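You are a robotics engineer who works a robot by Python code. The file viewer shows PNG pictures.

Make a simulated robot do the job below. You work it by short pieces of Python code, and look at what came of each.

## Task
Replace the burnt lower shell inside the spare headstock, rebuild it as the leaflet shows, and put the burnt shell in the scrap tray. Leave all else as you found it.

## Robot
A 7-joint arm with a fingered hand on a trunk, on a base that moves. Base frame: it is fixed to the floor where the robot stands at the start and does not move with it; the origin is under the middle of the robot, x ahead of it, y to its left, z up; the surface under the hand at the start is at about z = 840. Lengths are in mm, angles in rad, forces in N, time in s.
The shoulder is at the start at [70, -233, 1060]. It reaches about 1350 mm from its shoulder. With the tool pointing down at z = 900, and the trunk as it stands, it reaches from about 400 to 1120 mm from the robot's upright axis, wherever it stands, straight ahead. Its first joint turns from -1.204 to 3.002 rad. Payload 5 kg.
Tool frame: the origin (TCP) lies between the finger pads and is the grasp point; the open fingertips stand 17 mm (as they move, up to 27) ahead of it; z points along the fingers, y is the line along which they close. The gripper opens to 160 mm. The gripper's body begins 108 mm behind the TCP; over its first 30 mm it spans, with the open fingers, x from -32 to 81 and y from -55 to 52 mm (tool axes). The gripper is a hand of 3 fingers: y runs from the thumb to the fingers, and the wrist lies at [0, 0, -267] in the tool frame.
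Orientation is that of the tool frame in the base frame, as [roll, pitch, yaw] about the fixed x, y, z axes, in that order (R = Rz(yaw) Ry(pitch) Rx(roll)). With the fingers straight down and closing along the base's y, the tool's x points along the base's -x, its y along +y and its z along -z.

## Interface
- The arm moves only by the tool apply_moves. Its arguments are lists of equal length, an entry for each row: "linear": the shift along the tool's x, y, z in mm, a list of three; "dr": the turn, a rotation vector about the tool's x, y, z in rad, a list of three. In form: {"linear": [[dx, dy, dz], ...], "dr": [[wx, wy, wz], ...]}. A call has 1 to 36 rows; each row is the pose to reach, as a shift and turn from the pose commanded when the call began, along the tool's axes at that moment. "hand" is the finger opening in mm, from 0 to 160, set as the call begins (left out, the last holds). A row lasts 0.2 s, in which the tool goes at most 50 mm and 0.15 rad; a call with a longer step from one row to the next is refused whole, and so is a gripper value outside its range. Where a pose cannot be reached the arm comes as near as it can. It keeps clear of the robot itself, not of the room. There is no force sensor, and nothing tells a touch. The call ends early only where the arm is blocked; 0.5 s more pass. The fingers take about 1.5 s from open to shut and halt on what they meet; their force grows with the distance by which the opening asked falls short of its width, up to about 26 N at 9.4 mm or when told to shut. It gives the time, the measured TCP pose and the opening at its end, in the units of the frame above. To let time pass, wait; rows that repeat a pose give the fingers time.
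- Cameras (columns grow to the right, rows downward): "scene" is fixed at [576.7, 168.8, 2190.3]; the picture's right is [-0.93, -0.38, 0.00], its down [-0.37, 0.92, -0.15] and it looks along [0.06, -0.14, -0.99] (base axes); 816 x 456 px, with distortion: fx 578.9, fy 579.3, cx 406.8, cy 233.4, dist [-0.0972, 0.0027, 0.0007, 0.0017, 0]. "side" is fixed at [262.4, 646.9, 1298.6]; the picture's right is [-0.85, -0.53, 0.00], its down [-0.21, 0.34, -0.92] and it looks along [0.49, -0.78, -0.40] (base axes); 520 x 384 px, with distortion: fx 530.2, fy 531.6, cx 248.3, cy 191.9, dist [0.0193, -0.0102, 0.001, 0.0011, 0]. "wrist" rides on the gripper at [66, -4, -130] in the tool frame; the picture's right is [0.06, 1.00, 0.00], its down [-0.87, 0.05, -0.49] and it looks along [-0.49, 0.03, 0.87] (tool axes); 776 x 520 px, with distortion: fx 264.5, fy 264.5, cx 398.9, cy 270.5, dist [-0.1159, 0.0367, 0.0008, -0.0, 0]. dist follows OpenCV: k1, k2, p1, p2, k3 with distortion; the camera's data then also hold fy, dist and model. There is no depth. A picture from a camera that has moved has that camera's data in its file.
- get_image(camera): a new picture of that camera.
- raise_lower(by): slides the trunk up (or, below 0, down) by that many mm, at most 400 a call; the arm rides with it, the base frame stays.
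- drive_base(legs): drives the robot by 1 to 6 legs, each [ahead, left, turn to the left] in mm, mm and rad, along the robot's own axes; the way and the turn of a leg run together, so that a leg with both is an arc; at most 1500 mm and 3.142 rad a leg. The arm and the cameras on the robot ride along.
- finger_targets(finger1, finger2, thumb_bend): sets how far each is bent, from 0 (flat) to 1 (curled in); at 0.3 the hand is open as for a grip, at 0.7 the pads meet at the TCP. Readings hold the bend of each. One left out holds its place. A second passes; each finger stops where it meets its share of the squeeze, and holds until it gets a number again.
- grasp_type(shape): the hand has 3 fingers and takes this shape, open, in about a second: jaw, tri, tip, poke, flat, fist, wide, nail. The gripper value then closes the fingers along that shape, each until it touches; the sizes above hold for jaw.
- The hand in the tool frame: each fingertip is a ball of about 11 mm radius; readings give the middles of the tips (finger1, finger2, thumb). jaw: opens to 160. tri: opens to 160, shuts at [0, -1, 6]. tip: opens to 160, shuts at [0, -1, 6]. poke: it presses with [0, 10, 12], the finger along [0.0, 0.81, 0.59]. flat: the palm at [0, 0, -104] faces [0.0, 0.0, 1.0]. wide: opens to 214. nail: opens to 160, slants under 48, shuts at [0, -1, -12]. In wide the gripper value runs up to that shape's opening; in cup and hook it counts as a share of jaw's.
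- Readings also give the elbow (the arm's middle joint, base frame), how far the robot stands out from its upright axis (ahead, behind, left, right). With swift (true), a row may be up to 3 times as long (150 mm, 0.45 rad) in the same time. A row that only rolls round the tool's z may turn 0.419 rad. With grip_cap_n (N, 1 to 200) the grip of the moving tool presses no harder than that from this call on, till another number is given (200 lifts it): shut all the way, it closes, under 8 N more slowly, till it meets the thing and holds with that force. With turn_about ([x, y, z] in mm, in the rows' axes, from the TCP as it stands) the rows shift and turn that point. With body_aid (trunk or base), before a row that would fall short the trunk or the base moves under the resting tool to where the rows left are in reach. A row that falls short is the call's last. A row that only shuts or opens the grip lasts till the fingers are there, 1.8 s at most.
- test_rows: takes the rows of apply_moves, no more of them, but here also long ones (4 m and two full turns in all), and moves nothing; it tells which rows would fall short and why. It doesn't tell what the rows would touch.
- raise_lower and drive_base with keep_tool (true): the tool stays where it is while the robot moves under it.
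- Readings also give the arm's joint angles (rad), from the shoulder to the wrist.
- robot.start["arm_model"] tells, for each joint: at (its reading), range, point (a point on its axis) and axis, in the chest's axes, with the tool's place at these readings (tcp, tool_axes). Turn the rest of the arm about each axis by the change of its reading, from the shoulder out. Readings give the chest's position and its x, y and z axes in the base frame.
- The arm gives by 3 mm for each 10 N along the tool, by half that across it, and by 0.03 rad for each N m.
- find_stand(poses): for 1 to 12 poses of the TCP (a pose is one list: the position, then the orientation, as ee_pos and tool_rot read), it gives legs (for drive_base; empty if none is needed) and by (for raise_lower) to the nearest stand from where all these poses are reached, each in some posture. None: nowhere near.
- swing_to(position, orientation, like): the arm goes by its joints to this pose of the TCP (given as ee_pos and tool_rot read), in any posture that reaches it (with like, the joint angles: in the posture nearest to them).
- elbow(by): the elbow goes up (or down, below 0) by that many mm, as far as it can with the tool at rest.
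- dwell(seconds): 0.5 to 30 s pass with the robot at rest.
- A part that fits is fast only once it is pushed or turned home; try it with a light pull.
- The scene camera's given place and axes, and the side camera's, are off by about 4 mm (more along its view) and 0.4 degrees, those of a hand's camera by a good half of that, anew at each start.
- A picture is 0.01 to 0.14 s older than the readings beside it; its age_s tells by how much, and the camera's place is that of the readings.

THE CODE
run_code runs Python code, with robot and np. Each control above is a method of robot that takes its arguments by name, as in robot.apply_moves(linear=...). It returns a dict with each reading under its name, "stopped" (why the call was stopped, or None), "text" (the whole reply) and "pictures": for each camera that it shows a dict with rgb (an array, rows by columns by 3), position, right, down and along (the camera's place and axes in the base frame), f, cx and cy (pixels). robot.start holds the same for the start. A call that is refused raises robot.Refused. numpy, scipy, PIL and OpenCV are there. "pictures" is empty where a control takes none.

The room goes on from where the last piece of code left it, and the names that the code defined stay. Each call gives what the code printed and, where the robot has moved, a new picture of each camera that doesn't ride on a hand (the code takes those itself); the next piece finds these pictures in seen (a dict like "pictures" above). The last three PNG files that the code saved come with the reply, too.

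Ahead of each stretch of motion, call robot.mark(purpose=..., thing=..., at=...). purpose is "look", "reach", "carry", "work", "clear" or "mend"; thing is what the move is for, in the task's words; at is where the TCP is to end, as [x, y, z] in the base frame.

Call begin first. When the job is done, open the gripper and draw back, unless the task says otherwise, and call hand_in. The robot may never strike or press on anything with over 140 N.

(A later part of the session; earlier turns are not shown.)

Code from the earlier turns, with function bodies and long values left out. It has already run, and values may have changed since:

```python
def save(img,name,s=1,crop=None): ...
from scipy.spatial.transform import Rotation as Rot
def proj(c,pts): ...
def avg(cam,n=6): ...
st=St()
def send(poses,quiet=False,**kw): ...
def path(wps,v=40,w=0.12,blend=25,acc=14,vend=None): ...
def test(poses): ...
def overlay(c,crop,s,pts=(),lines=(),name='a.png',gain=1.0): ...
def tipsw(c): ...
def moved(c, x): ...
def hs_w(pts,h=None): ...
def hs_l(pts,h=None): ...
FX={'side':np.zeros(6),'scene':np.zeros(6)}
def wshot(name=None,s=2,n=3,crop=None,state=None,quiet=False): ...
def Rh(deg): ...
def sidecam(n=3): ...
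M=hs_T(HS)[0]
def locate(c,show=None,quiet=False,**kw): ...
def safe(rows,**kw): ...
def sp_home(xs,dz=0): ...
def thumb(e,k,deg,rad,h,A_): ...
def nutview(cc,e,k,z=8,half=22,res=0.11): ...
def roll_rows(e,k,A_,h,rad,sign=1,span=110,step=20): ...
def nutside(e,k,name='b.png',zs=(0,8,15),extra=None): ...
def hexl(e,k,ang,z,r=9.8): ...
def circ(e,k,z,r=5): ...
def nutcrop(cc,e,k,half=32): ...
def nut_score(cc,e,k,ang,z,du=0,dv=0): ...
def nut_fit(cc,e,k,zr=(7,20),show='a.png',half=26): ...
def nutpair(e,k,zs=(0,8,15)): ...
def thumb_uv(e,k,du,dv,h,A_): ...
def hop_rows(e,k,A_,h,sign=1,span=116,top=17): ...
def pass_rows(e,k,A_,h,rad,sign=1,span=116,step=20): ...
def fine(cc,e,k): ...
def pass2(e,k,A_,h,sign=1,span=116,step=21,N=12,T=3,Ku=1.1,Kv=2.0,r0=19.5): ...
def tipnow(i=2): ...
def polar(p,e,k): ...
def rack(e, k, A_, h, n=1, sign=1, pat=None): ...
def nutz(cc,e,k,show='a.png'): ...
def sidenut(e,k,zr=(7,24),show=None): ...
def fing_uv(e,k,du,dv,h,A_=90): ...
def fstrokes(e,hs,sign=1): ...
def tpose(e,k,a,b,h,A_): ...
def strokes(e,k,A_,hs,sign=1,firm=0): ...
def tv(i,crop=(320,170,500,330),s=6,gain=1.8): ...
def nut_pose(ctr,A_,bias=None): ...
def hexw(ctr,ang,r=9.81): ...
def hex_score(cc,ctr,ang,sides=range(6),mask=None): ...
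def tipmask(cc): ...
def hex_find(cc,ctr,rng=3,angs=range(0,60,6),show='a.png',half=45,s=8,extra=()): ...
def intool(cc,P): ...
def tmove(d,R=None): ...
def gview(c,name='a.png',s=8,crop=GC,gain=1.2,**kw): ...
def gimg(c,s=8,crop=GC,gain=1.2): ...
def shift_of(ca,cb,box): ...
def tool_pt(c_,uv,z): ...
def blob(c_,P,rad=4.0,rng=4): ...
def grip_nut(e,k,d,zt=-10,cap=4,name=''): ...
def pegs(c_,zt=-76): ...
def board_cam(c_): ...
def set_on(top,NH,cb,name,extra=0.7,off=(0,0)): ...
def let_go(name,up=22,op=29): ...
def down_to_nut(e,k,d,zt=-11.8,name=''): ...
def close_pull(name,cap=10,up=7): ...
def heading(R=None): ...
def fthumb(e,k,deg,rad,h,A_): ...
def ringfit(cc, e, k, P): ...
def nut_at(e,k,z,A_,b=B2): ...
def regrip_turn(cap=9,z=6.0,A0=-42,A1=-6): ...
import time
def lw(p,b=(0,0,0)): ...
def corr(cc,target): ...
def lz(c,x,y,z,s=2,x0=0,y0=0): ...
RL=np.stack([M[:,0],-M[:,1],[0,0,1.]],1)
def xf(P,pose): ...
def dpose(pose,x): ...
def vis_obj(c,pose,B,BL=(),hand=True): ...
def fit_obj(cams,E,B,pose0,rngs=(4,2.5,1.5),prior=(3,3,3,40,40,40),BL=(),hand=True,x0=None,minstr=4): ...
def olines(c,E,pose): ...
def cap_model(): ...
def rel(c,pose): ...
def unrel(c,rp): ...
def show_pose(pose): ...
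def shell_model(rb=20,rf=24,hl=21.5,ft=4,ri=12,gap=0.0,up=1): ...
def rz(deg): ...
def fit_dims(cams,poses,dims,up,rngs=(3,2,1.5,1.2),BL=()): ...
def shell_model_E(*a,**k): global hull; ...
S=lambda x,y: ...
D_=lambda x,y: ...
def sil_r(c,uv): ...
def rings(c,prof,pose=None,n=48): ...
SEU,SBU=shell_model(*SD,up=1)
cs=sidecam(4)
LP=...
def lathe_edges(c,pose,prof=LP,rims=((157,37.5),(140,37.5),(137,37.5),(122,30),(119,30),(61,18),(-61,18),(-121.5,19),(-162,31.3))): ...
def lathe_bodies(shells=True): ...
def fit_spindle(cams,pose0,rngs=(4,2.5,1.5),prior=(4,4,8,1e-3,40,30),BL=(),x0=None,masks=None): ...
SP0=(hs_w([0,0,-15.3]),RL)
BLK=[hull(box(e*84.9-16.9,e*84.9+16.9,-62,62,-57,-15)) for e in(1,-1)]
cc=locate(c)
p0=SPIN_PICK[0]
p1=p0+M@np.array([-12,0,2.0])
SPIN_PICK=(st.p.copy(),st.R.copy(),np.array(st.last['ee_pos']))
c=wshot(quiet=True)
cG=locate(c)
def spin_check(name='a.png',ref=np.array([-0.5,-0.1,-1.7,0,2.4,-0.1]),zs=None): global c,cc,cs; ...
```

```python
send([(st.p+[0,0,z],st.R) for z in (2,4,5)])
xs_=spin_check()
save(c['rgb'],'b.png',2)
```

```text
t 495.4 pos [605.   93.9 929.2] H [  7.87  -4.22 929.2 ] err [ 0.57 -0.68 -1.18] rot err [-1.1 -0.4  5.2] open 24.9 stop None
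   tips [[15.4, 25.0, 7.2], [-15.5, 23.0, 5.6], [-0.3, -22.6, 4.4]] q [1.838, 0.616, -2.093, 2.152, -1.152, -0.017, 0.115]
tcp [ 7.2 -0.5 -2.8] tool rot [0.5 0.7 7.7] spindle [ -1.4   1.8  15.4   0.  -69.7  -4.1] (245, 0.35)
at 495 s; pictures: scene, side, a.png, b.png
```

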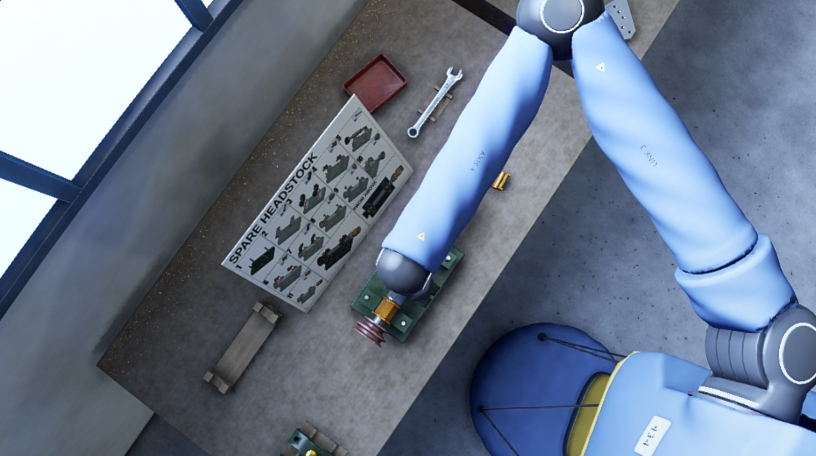

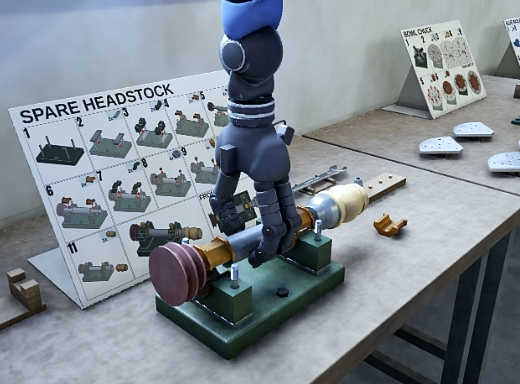

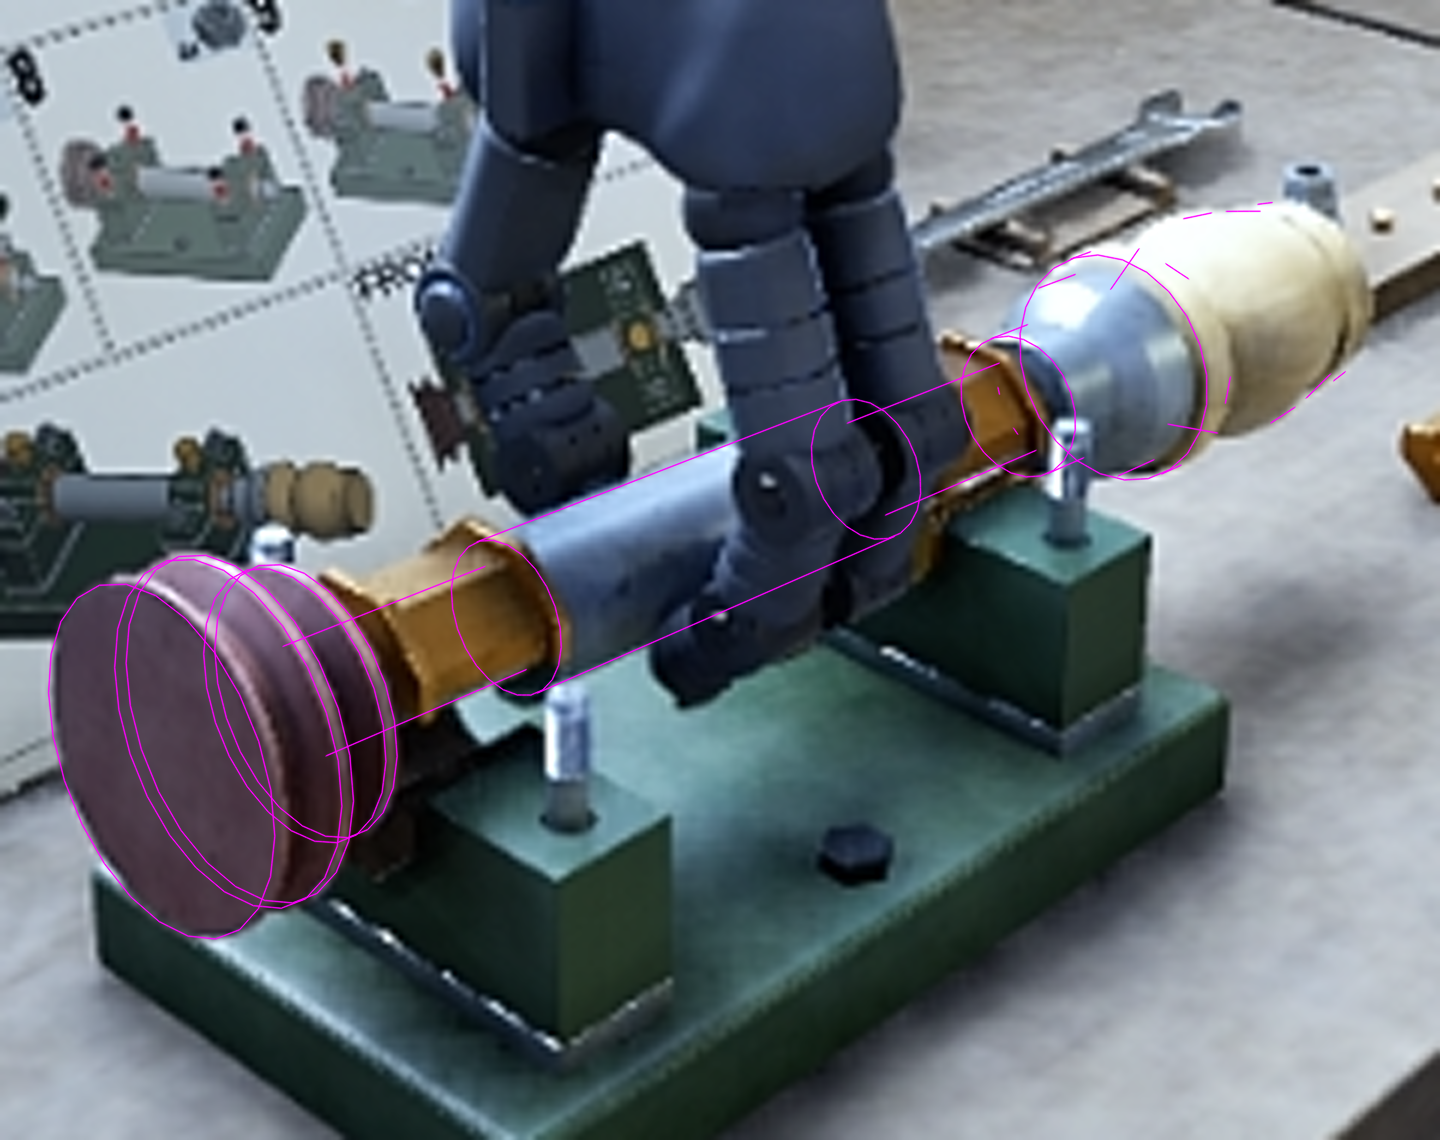

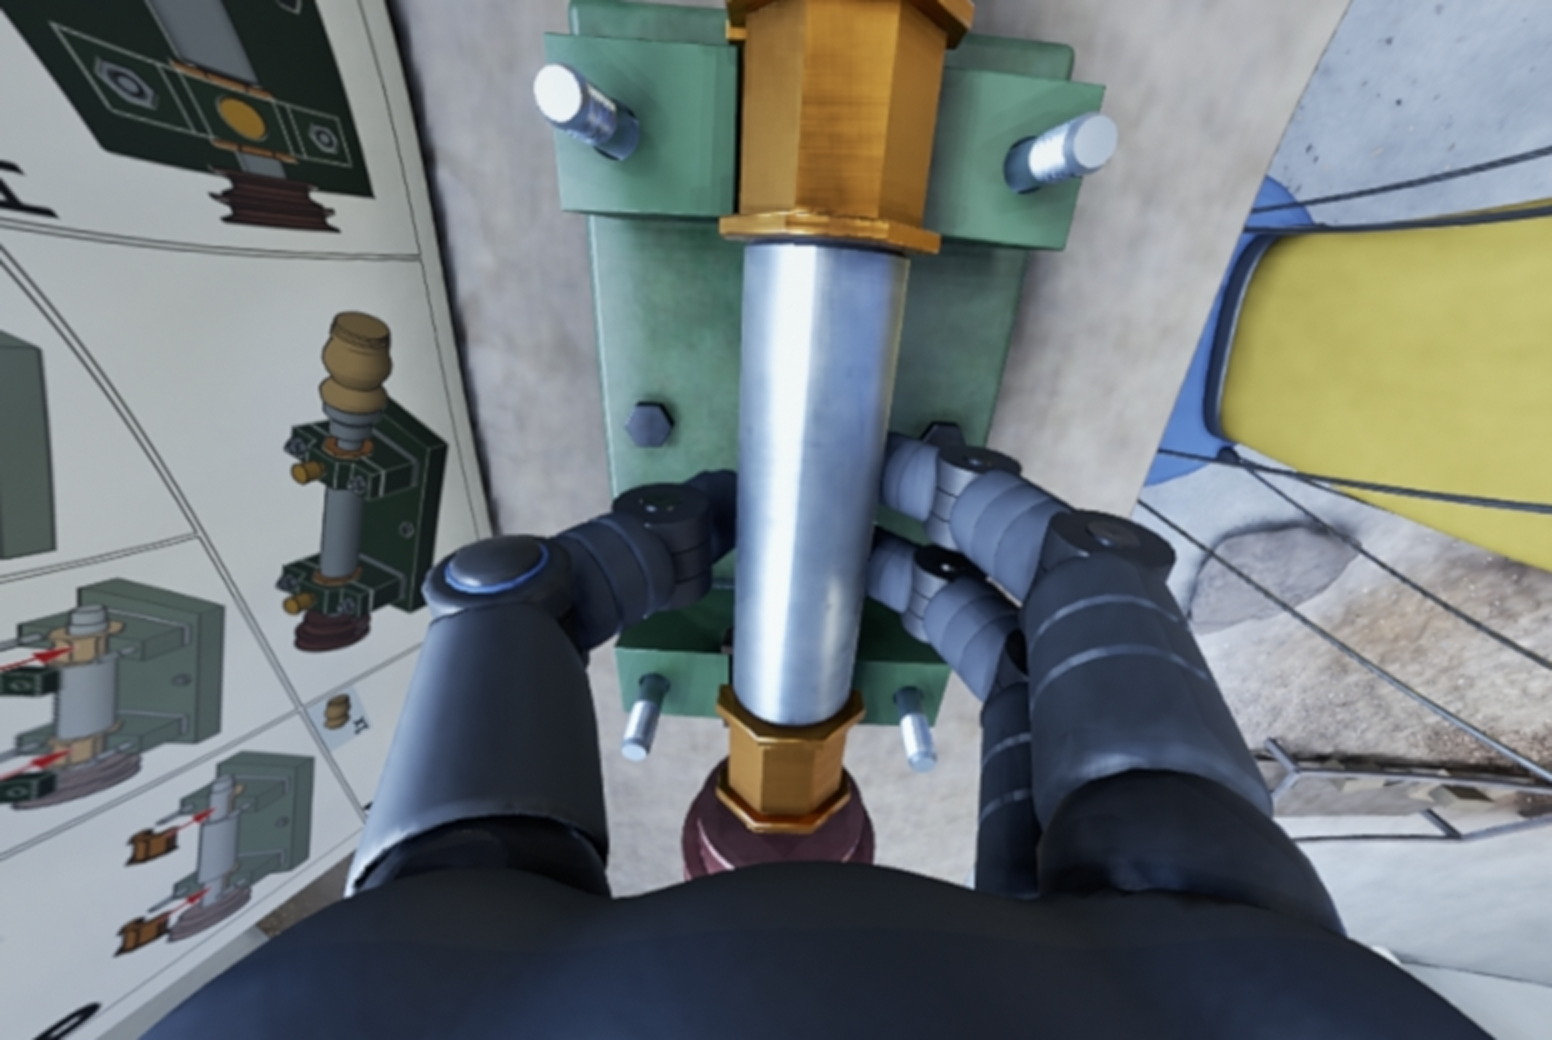

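```python
for i in range(3):
    r=robot.get_image(camera='side');print(r.get('t'),r.get('ee_pos'))
    xs_=spin_check()
    time.sleep(0.7)
```

```text
None None
tcp [ 7.2 -0.5 -2.8] tool rot [0.5 0.7 7.8] spindle [ -1.5   1.7  15.4   0.  -69.6  -4.3] (245, 0.35)
None None
tcp [ 7.2 -0.5 -2.8] tool rot [0.5 0.7 7.8] spindle [ -1.4   1.8  15.4   0.  -69.7  -4.1] (245, 0.34)
None None
tcp [ 7.2 -0.5 -2.8] tool rot [0.5 0.7 7.8] spindle [ -1.5   1.7  15.4   0.  -69.7  -4.4] (244, 0.36)
at 495 s; pictures: a.png
```

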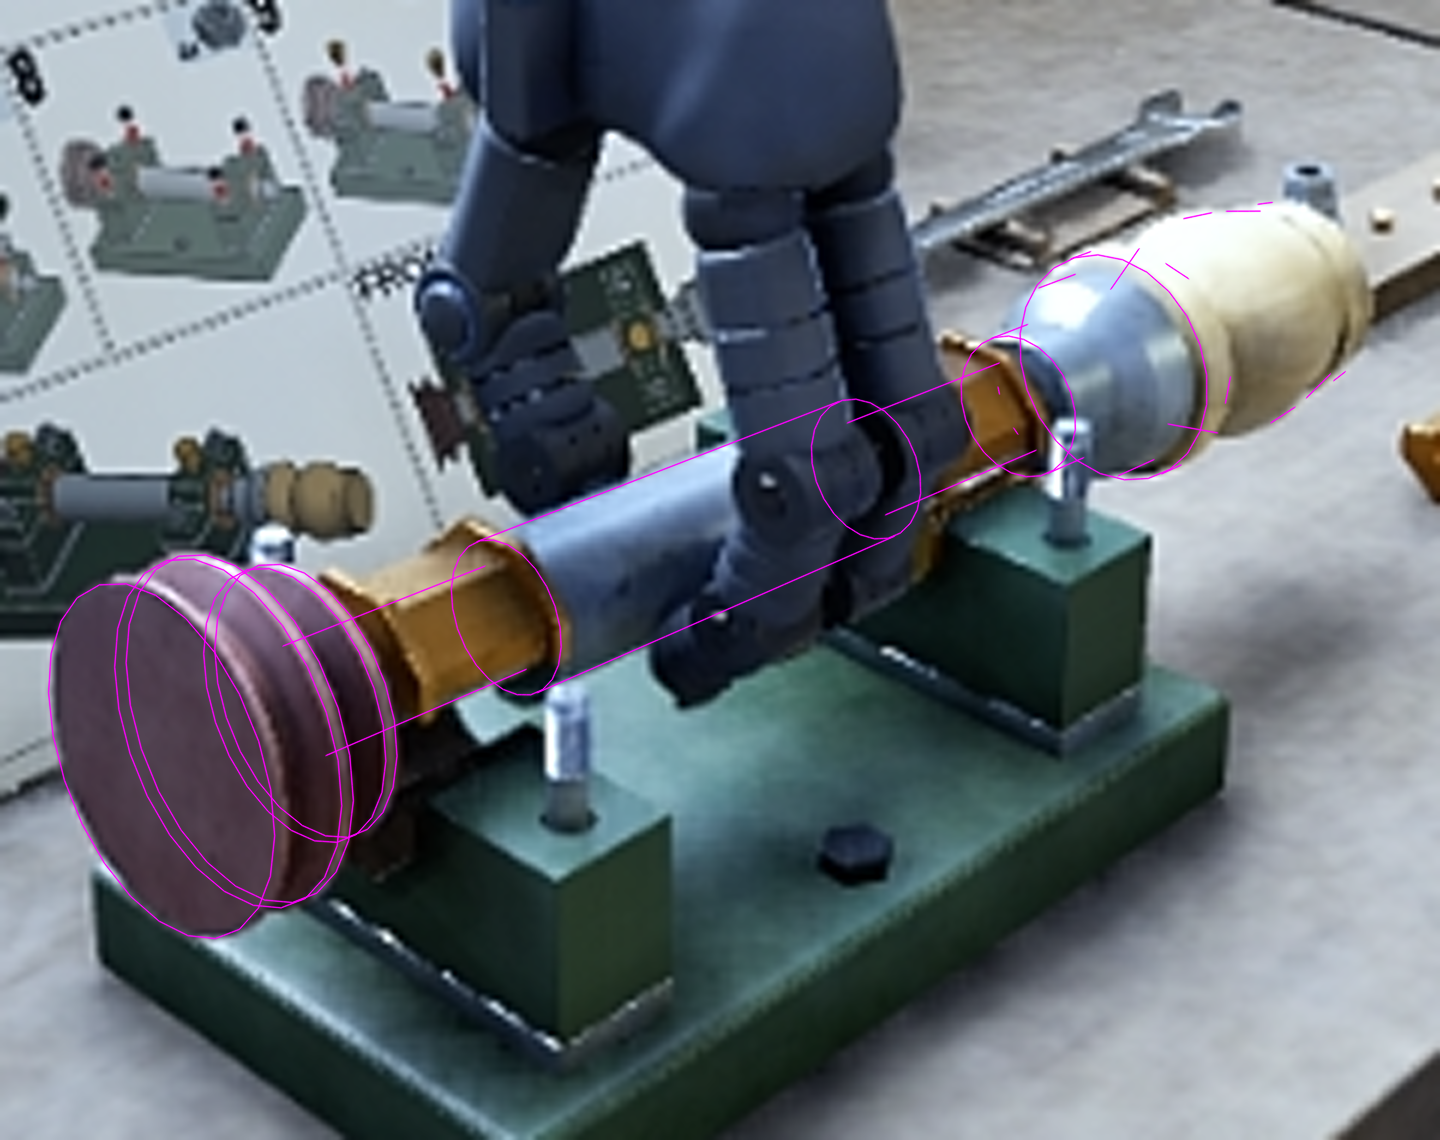

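```python
def pitchR(mr,R=None): return Rot.from_rotvec(RL[:,1]*mr/1000).as_matrix()@(st.R if R is None else R)
send(path([(st.p+[0,0,38],pitchR(70),8)],acc=3))
c=wshot(quiet=True); cc=locate(c,quiet=True);cs=sidecam(4)
ps,x,q=fit_spindle([cs],SP0,rngs=(8,6,4,2.5,1.5),BL=BLK,prior=(2,2,100,1e-3,200,8),x0=[-1,1,52,0,-5,-4])
print(np.round(hs_l(cc['tcp']),1),np.round(x,1),q)
overlay(cs,(130,120,390,320),6,lines=olines(cs,lathe_edges(cs,ps),ps),name='a.png')
save(c['rgb'],'b.png',2)
```

```text
t 497.5 pos [604.4  94.5 966.9] H [  8.32  -4.94 966.9 ] err [-0.03 -0.08 -1.48] rot err [-0.3 -1.6  6.3] open 24.9 stop None
   tips [[15.4, 25.0, 7.2], [-15.5, 23.0, 5.6], [-0.3, -22.6, 4.4]] q [1.887, 0.572, -2.066, 2.154, -1.236, 0.054, 0.161]
[ 7.8  0.1 35.7] [-1.8  0.9 52.5 -0.   4.2 -6.1] (256, 0.34)
at 498 s; pictures: scene, side, a.png, b.png
```

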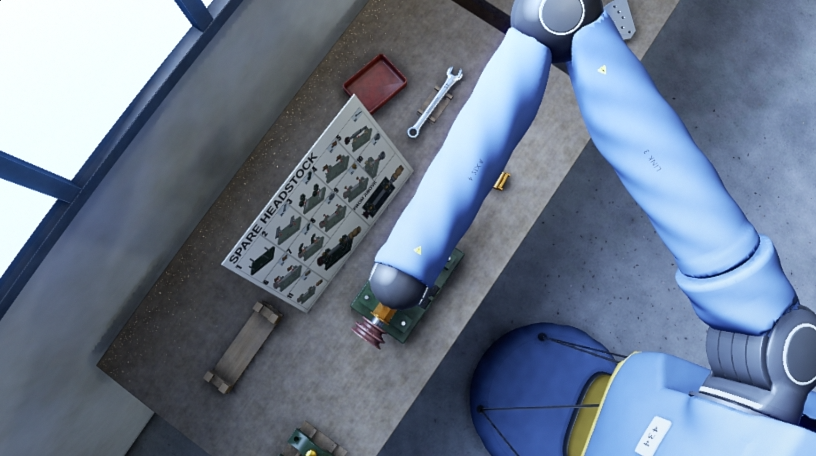

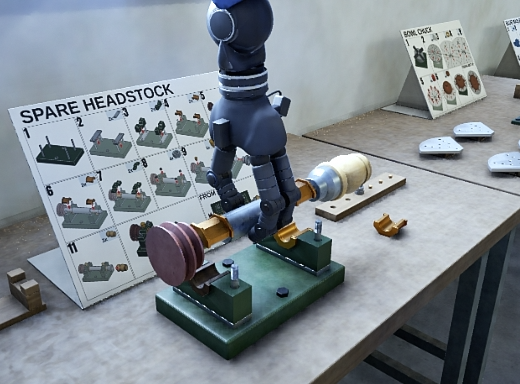

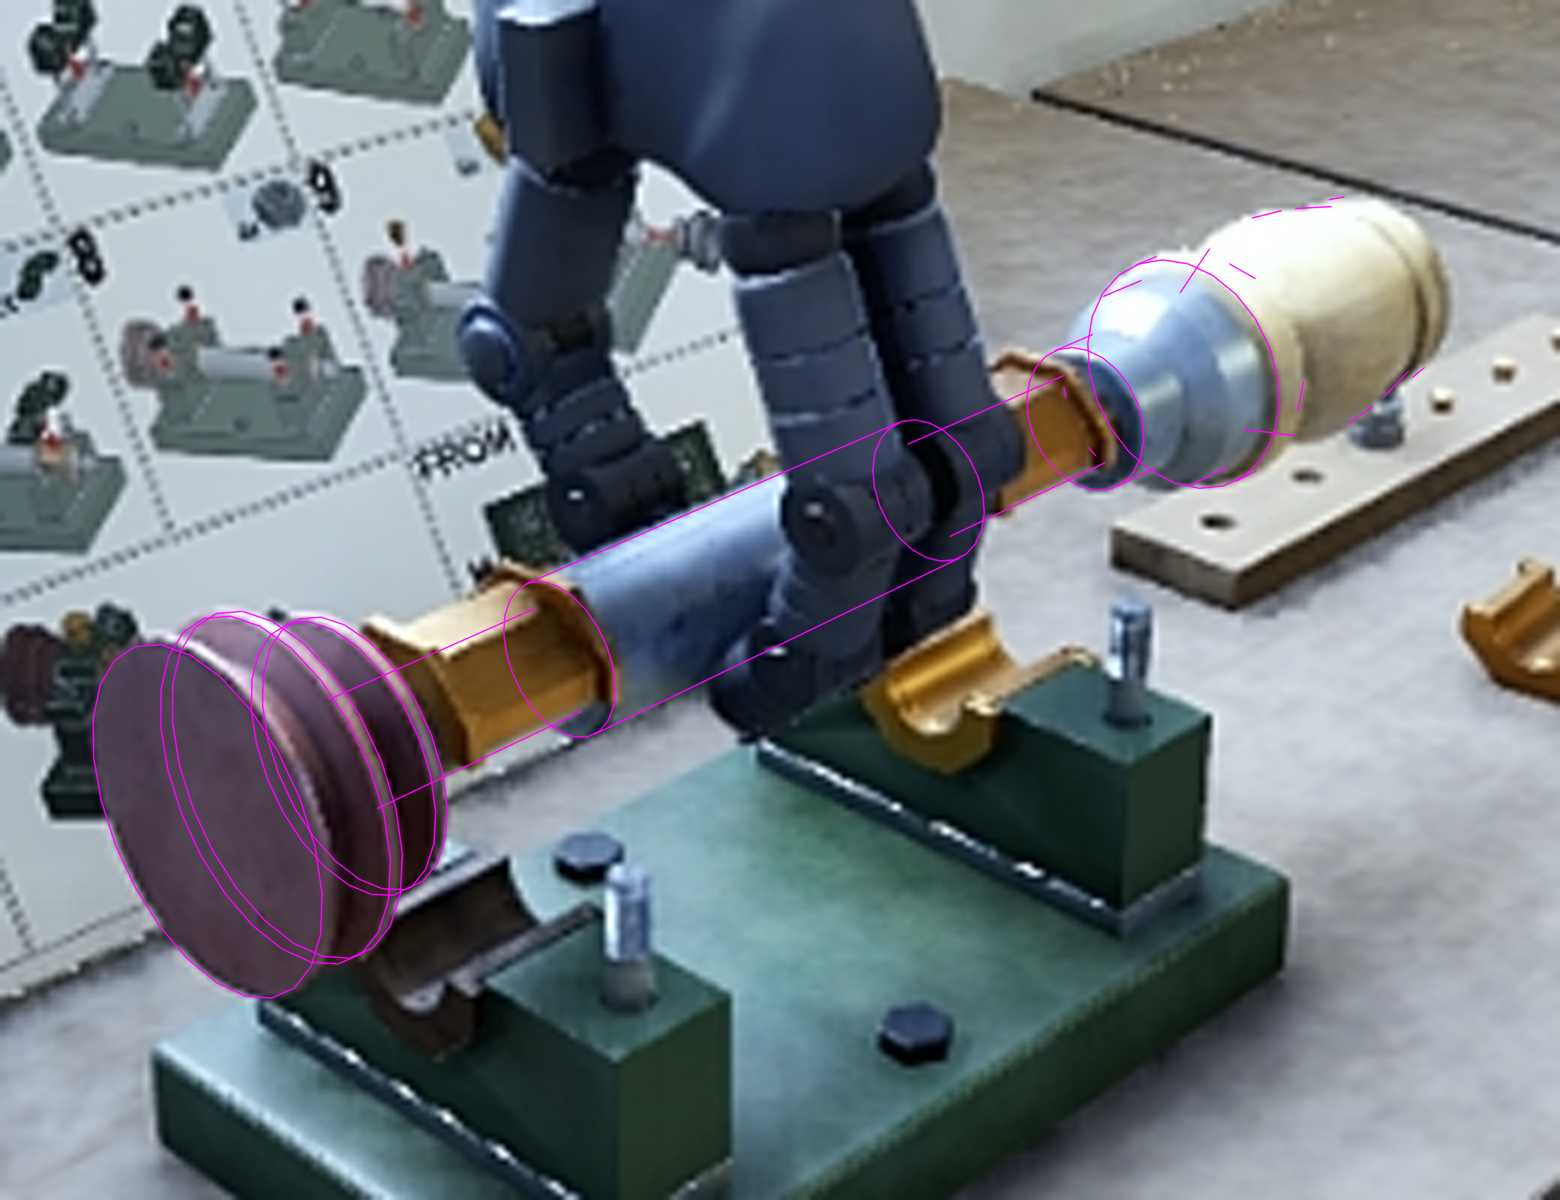

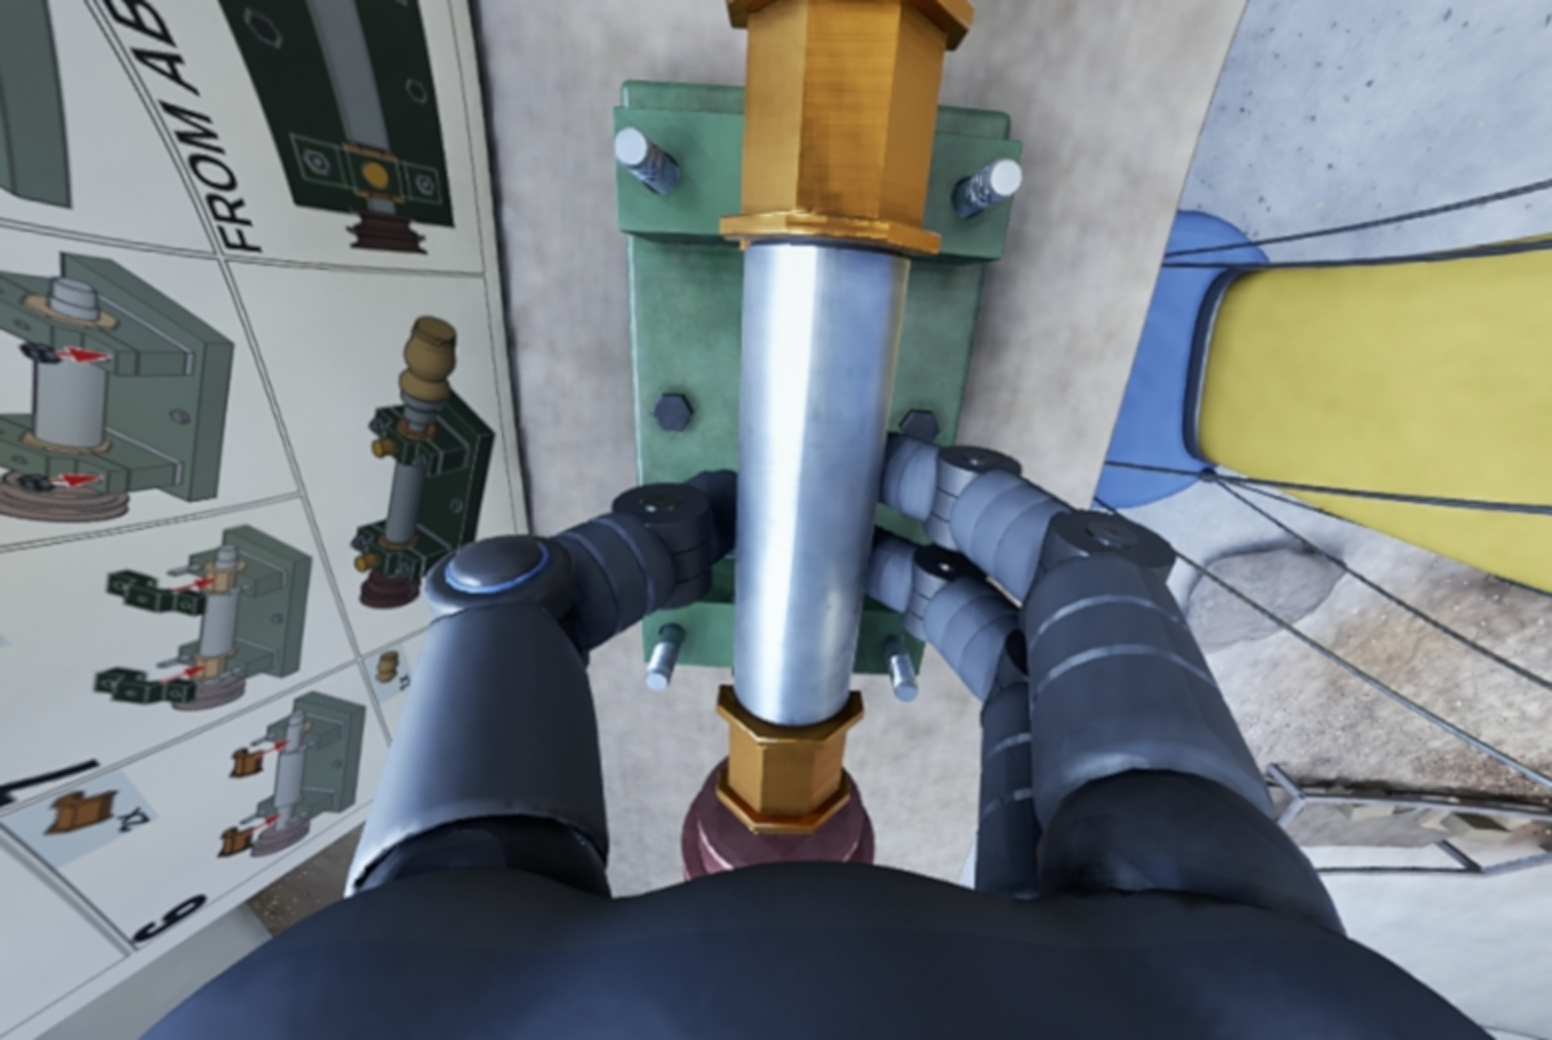

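```python
cS0=c;SPH0=rel(cc,(ps[0]+[0,0,1.7],ps[1]))
R_=Rot.from_rotvec([0,0,0.005]).as_matrix()@st.R
off=hs_l(cc['tcp'])-hs_l(st.p);print(off)
W=lambda u,v,z:hs_w([u+9,v,z-3+1.5])     # commanded TCP for a spindle centre (u,v,z)
rows=path([(W(30,0,66),R_,14),(W(330,30,66),R_,34),(W(482,90,52),R_,30),(W(485,268,10),R_,26),(W(462,274,2),R_,16)],blend=22,acc=5)
print(len(rows),[np.round(hs_l(p)) for p,R in rows[::3]])
robot.mark(purpose='carry',thing='spindle',at=W(339,221,-51).tolist())
safe(rows)
c=wshot('a.png',2);cs=sidecam(4);save(cs['rgb'],'b.png',6,(0,190,190,384))
```

```text
[0.62 1.53 2.42]
31 [array([10., -1., 36.]), array([37.,  0., 59.]), array([92.,  5., 65.]), array([186.,  15.,  65.]), array([285.,  25.,  65.]), array([374.,  44.,  61.]), array([455.,  76.,  54.]), array([492., 130.,  41.]), array([493., 204.,  24.]), array([489., 264.,   8.]), array([471., 274.,   0.])]
Traceback (most recent call last):
  File "code207", line 8, in <module>
    safe(rows)
    ~~~~^^^^^^
  File "code74", line 13, in safe
    if 'every' not in t_: raise RuntimeError(t_)
                          ^^^^^^^^^^^^^^^^^^^^^^
RuntimeError: would fall short: row 25, 26, 27, 28, 29, 30, 31 (row 25: joint 2, 5 at its end (1 is at the shoulder); short by 26.0 mm and 0.017 rad; another posture of the arm reaches the last pose; with body_aid the robot looks for a place from which the rows are in reach)
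fingertips at the last pose, as now bent (base frame): [[945.0, 479.0, 928.0], [953.0, 508.0, 927.0], [995.0, 484.0, 930.0]]
at 498 s; pictures: scene, side
```

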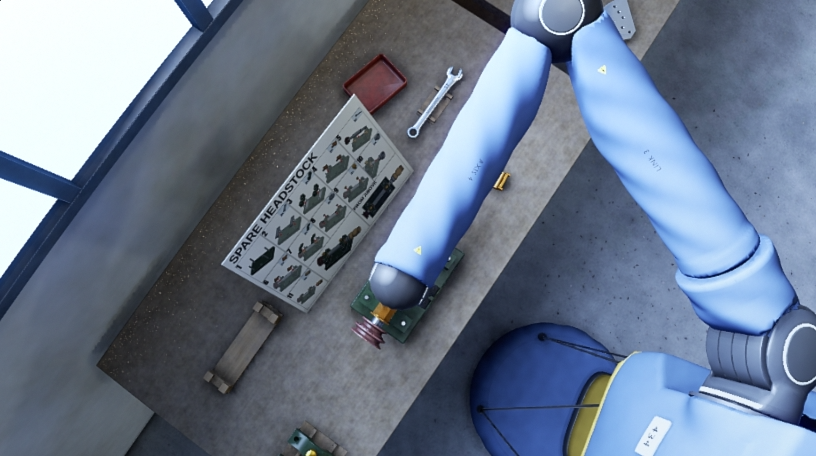

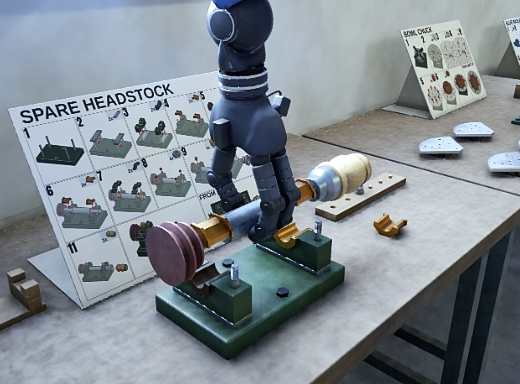

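```python
def spin_pts():
    a=np.linspace(0,2*np.pi,24,endpoint=False);us=np.arange(157,-249,-3.);rs=np.interp(-us,-LP[:,0],LP[:,1]);rs[us>136]=37.5
    P=[(u,r*np.cos(t),r*np.sin(t)) for u,r in zip(us,rs) for t in a]
    for e in(1,-1): P+=[(e*85+du,v,z) for du in(-21.5,0,21.5) for v,z in[(-23,0),(23,0),(-23,9.5),(23,9.5),(-9.5,23),(9.5,23)]]
    return np.array(P)
SPTS=spin_pts()
HPTS=np.array([(x,y,z) for x in(-28,28) for y,z in[(-45,22),(45,22),(-80,-45),(80,-45),(-60,-105),(60,-105)]]+[(85,y,z) for y in(-25,25) for z in(-110,-150)]+[(x,y,-260) for x in(-50,50) for y in(-50,50)],float)
LO=np.array([195.3,149,-94.]);LX=np.array([-418,-10.5,0.]);LY=np.array([-3,152,262.]);LN=np.cross(LX,LY);LN/=np.linalg.norm(LN)
def d_leaf(P):
    q=P-LO;a=np.clip(q@LX/(LX@LX),0,1);b=np.clip(q@LY/(LY@LY),0,1)
    return np.linalg.norm(q-a[:,None]*LX-b[:,None]*LY,axis=1)-2
def d_box(P,b):
    b=np.array(b,float).reshape(3,2);d=np.maximum(b[:,0]-P,P-b[:,1]);return np.linalg.norm(np.maximum(d,0),axis=1)+np.minimum(d.max(1),0)
CRB=[(u0,u0+19.6,v0,v1,-94.5,z1) for u0 in(234,424.5) for v0,v1,z1 in((190.7,206.7,-51.5),(234.8,251,-51.5),(190.7,251,-63.5))]
HSB=[(e*84.9-5,e*84.9+5,k*48-5,k*48+5,-15,15) for e in(1,-1) for k in(1,-1)]+[(e*84.9-21.5,e*84.9+21.5,-62,62,-66,-15) for e in(1,-1)]
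RSB=[(415,522,-112,12,-94,-32)]
def clear(p,R,sph=None):
    sph=sph or SPH0;Ps=hs_l(xf(SPTS,(p+R@sph[0],R@sph[1])));Ph=hs_l(HPTS@R.T+p);P=np.vstack([Ps,Ph])
    return [round(float(x)) for x in(d_leaf(P).min(),min(d_box(P,b).min() for b in CRB),min(d_box(P,b).min() for b in HSB),min(d_box(P,b).min() for b in RSB))]
def spose(u,v,z,psi,sph=None,pitch=0):
    sph=sph or SPH0;Rs=rz(psi)@Rot.from_rotvec(RL[:,1]*pitch/1000).as_matrix()@RL;R=Rs@sph[1].T
    return hs_w([u,v,z])-R@sph[0],R
print(SPH0[0],hs_l(spose(-1.3,-1,38.9,0)[0]),hs_l(st.p))
def mk(wl,**kw): return path([(spose(*w[:4])[0]+[0,0,-1],spose(*w[:4])[1],w[4]) for w in wl],**kw)
wl=[(30,0,66,0,14),(290,0,60,12,34),(418,15,35,40,30),(442,105,18,38,26),(405,212,4,18,26),(350,256,-6,3,20),(341,246,-18,0,12)]
rows=mk(wl,blend=22,acc=5,w=0.06)
for p,R in rows: print(np.round(hs_l(p)),round(heading(R)),clear(p,R))
print(test(rows[::2]+rows[-1:]))
```

```text
[ 9.78  1.05 -2.47] [ 8.3  -0.03 35.78] [ 7.17 -1.41 33.33]
[11. -1. 36.] 90 [139, 191, 29, 259]
[18. -1. 42.] 90 [142, 190, 36, 253]
[28.  0. 51.] 90 [146, 190, 28, 245]
[39.  1. 57.] 91 [149, 190, 23, 235]
[54.  1. 61.] 91 [151, 190, 22, 222]
[74.  1. 61.] 92 [151, 190, 24, 202]
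[100.   0.  60.] 93 [151, 191, 26, 177]
[131.   0.  60.] 95 [151, 187, 24, 148]
[165.  -0.  59.] 96 [150, 176, 23, 118]
[199.  -0.  58.] 98 [145, 173, 32, 89]
[233.  -1.  57.] 99 [140, 169, 23, 66]
[267.  -1.  57.] 101 [134, 167, 15, 54]
[296.  -1.  55.] 103 [128, 167, 12, 53]
[315.   0.  53.] 106 [115, 169, 12, 51]
[330.   2.  50.] 109 [100, 152, 20, 47]
[346.   3.  47.] 113 [86, 136, 33, 44]
[361.   4.  44.] 116 [72, 120, 53, 41]
[377.   5.  41.] 120 [59, 102, 73, 38]
[392.   7.  38.] 123 [46, 86, 94, 35]
[408.   8.  35.] 126 [36, 73, 117, 32]
[422.  12.  31.] 129 [38, 61, 140, 29]
[431.  28.  27.] 130 [35, 54, 159, 26]
[438.  53.  23.] 130 [29, 47, 177, 24]
[444.  78.  18.] 129 [29, 44, 196, 24]
[447. 101.  14.] 128 [33, 40, 209, 24]
[443. 121.  11.] 125 [30, 35, 210, 27]
[437. 139.   9.] 121 [26, 32, 207, 41]
[431. 158.   6.] 118 [26, 31, 206, 59]
[425. 177.   4.] 114 [25, 28, 205, 80]
[419. 196.   2.] 111 [27, 26, 205, 103]
[411. 210.  -1.] 108 [28, 24, 203, 123]
[400. 222.  -3.] 105 [29, 23, 197, 140]
[388. 233.  -5.] 101 [24, 24, 190, 153]
[375. 243.  -7.] 98 [22, 26, 184, 164]
[365. 250. -11.] 95 [21, 26, 176, 170]
[357. 252. -14.] 93 [20, 24, 169, 173]
[353. 249. -19.] 91 [16, 21, 159, 169]
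[351. 247. -22.] 91 [13, 18, 155, 167]
every row is in reach
fingertips at the last pose, as now bent (base frame): [[893.0, 367.0, 905.0], [901.0, 396.0, 904.0], [943.0, 372.0, 908.0]]
at 498 s; pictures: scene, side
```

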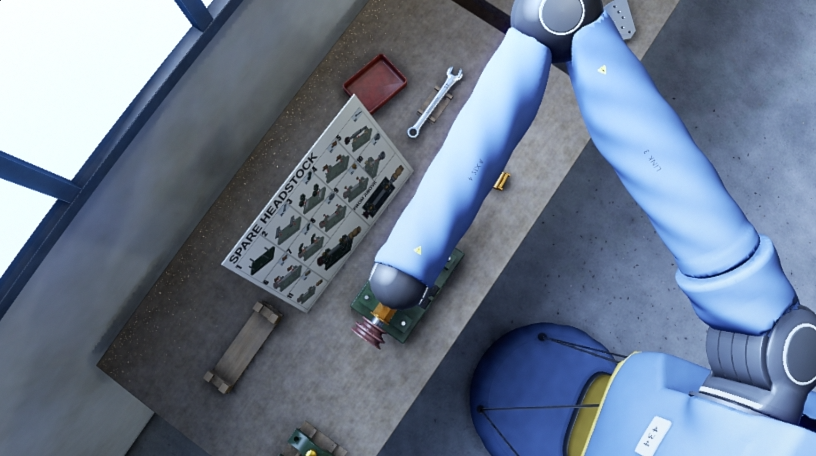

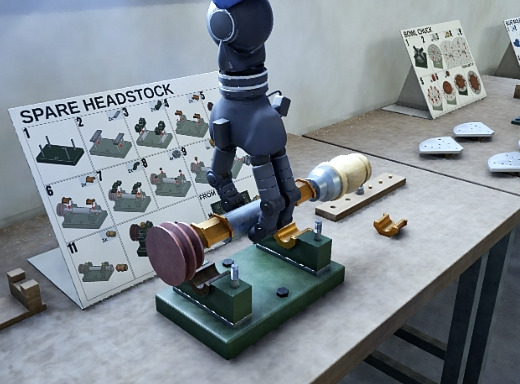

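```python
wl=[(30,0,80,0,14),(290,0,78,12,34),(420,18,38,40,30),(432,55,28,39,20)]
rows=mk(wl,blend=22,acc=5,w=0.055)
print(len(rows),np.min([clear(*r_) for r_ in rows[2:]],0))
safe(rows)
c=wshot('a.png',2);cs=sidecam(4);save(cs['rgb'],'b.png',6,(0,170,190,384))
print(np.abs(c['rgb'][330:420,350:440].astype(float)-cS0['rgb'][330:420,350:440]).mean())
def inhand(c):
    out=[]
    for e in(-1,1):
        p0_=unrel(c,SPH0);p0_=(p0_[0]+p0_[1]@np.array([e*84.9,0,0]),p0_[1])
        ps_,x,q=fit_obj(c,SEU,SBU,p0_,rngs=(5,3,2,1.5),prior=(2,2,4,100,25,25));out.append(x)
        print('  shell',e,np.round(x,1),q)
    return out
ih0=inhand(cS0);ih=inhand(c)
```

```text
27 [32 49 28 26]
t 503.8 pos [746.1 508.7 957.7] H [443.47  42.89 957.7 ] err [-1.21  2.29 -1.23] rot err [-2.7 -3.6 -0.7] open 24.8 stop None
   tips [[15.4, 25.0, 7.2], [-15.5, 23.0, 5.6], [-0.3, -22.6, 4.4]] q [1.831, -0.19, -2.053, 1.358, -1.162, 0.314, -0.496]
pic 183 tcp local [442.45  50.07  22.57] off cmd [ 2.38  0.36 -1.31] rot [-2.8 -3.8 -0.3]
35.49917695473251
  shell -1 [  1.3   0.5   0.3 -18.2 -72.9  -7.9] (333, 0.18, 231)
  shell 1 [  2.7   0.5  -0.2 -17.6 -12.3  -5.2] (299, 0.27, 174)
  shell -1 [ -0.2   0.4  -4.3 -29.9  45.6   9.5] (338, 0.2, 236)
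  shell 1 [ -1.9   0.5   3.2 -17.  -53.2  -1.2] (217, 0.21, 135)
at 504 s; pictures: scene, side, a.png, b.png
```

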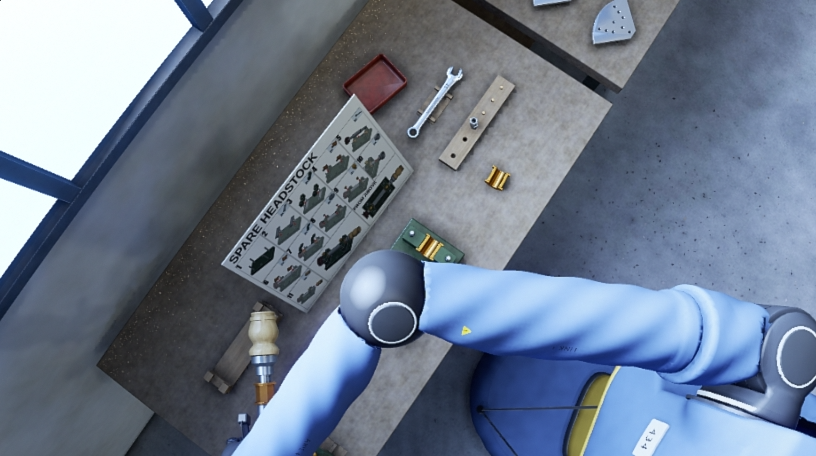

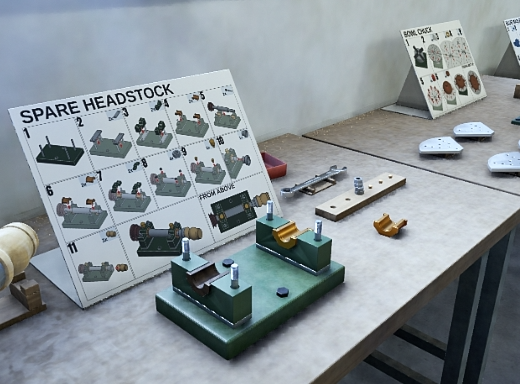

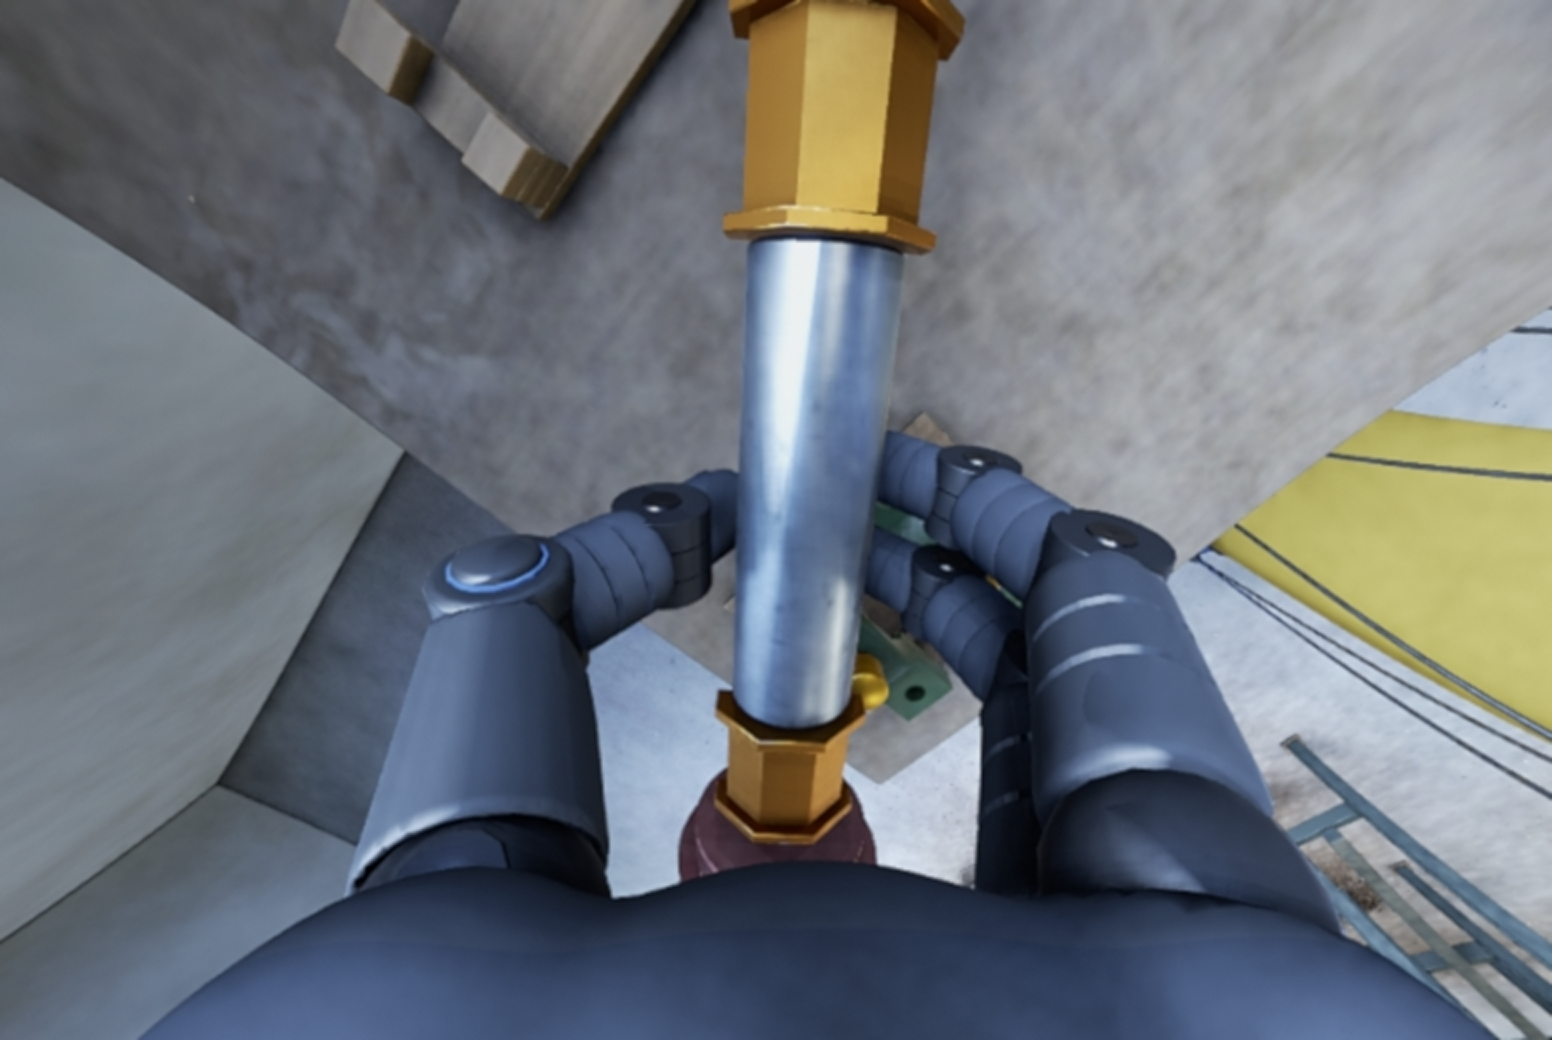

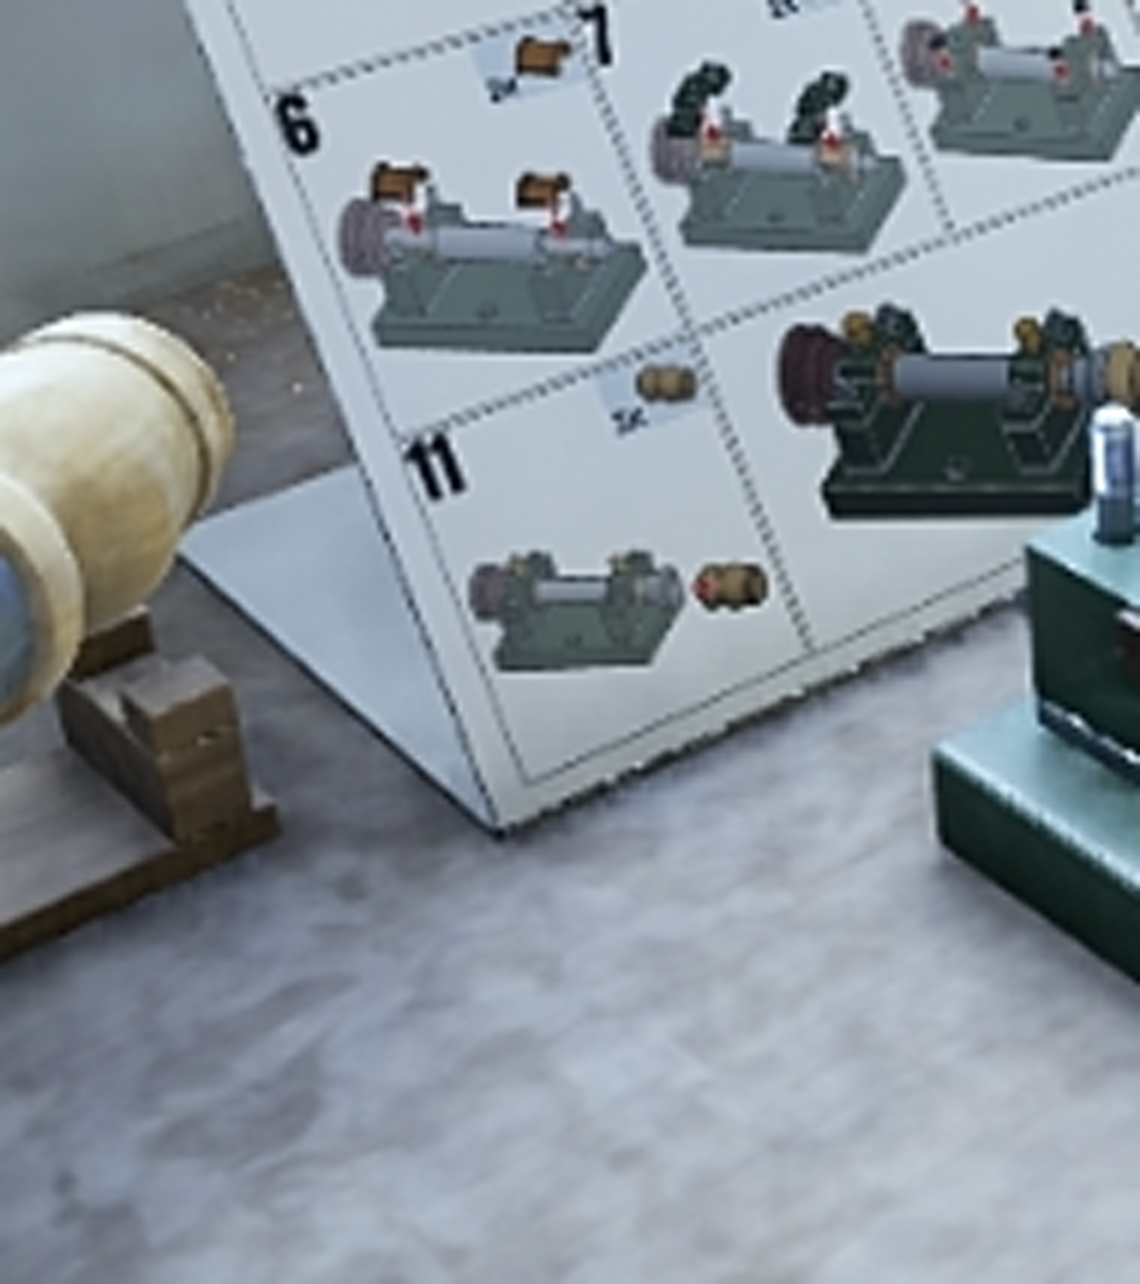

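```python
def scenecam(n=4): return moved(avg('scene',n),FX['scene'])
def sph_from_shells(c,guess):
    "spindle pose in the hand from the two riding shells, relative to the first picture"
    P=[]
    for e,x0 in zip((-1,1),ih0):
        g=unrel(c,guess);p0_=(g[0]+g[1]@(np.array([e*84.9,0,0])+x0[:3]),g[1]);best=None
        for dz in(0,-3,3):
            ps_,x,q=fit_obj(c,SEU,SBU,p0_,rngs=(5,3,2,1.5),prior=(2,2,5,100,10,10),x0=[0,0,dz,-18,0,0])
            if best is None or q[2]>best[2][2]: best=(ps_,x,q)
        ps_,x,q=best;P.append(ps_[0]-g[1]@x0[:3]);print('  shell',e,np.round(x,1),q)
    ax=(P[1]-P[0]);ax/=np.linalg.norm(ax);y=np.cross(g[1][:,2],ax);y/=np.linalg.norm(y)
    return rel(c,((P[0]+P[1])/2,np.stack([ax,y,np.cross(ax,y)],1)))
def sp_print(pose):
    a=M.T@pose[1][:,0];print('  spindle at',np.round(hs_l(pose[0]),1),'yaw deg',round(np.degrees(np.arctan2(-a[1],a[0])),2),'pitch mrad',round(-a[2]*1000,1))
g=(SPH0[0],SPH0[1]@Rot.from_rotvec([0,-0.047,0]).as_matrix())
SPH1=sph_from_shells(c,g);pw=unrel(c,SPH1);sp_print(pw)
sc1=scenecam()
ps,x,q=fit_spindle([cs,sc1],pw,rngs=(4,2.5,1.5),prior=(1.5,1.5,1.5,1e-3,30,20));print(np.round(x,1),q);sp_print(ps)
overlay(cs,(0,190,120,340),8,lines=olines(cs,lathe_edges(cs,ps),ps),name='a.png')
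overlay(sc1,(190,270,340,456),6,lines=olines(sc1,lathe_edges(sc1,ps),ps),name='b.png')
def box_edges(b):
    x0,x1,y0,y1,z0,z1=b;P=[(x0,y0),(x1,y0),(x1,y1),(x0,y1)]
    return [((*P[i],z1),(*P[(i+1)%4],z1)) for i in range(4)]+[((*p,z1),(*p,max(z0,-88))) for p in P]
CRE=np.array(sum([box_edges(b) for b in CRB],[]),float)
overlay(c,(140,0,380,140),6,lines=[proj(c,hs_w(e_)) for e_ in CRE],name='c.png')
```

```text
shell -1 [  1.1  -0.   -1.2 -27.5 -11.4  -1. ] (426, 0.23, 278)
  shell 1 [ -0.5   0.1  -0.4 -17.  -11.7  -0.9] (293, 0.27, 190)
  spindle at [434.6  55.2  24.9] yaw deg 39.03 pitch mrad -47.8
[-0.7  0.4  0.3 -0.  -5.5 -4.2] (81, 0.42)
  spindle at [433.8  55.2  25.2] yaw deg 38.79 pitch mrad -53.3
at 504 s; pictures: a.png, b.png, c.png
```

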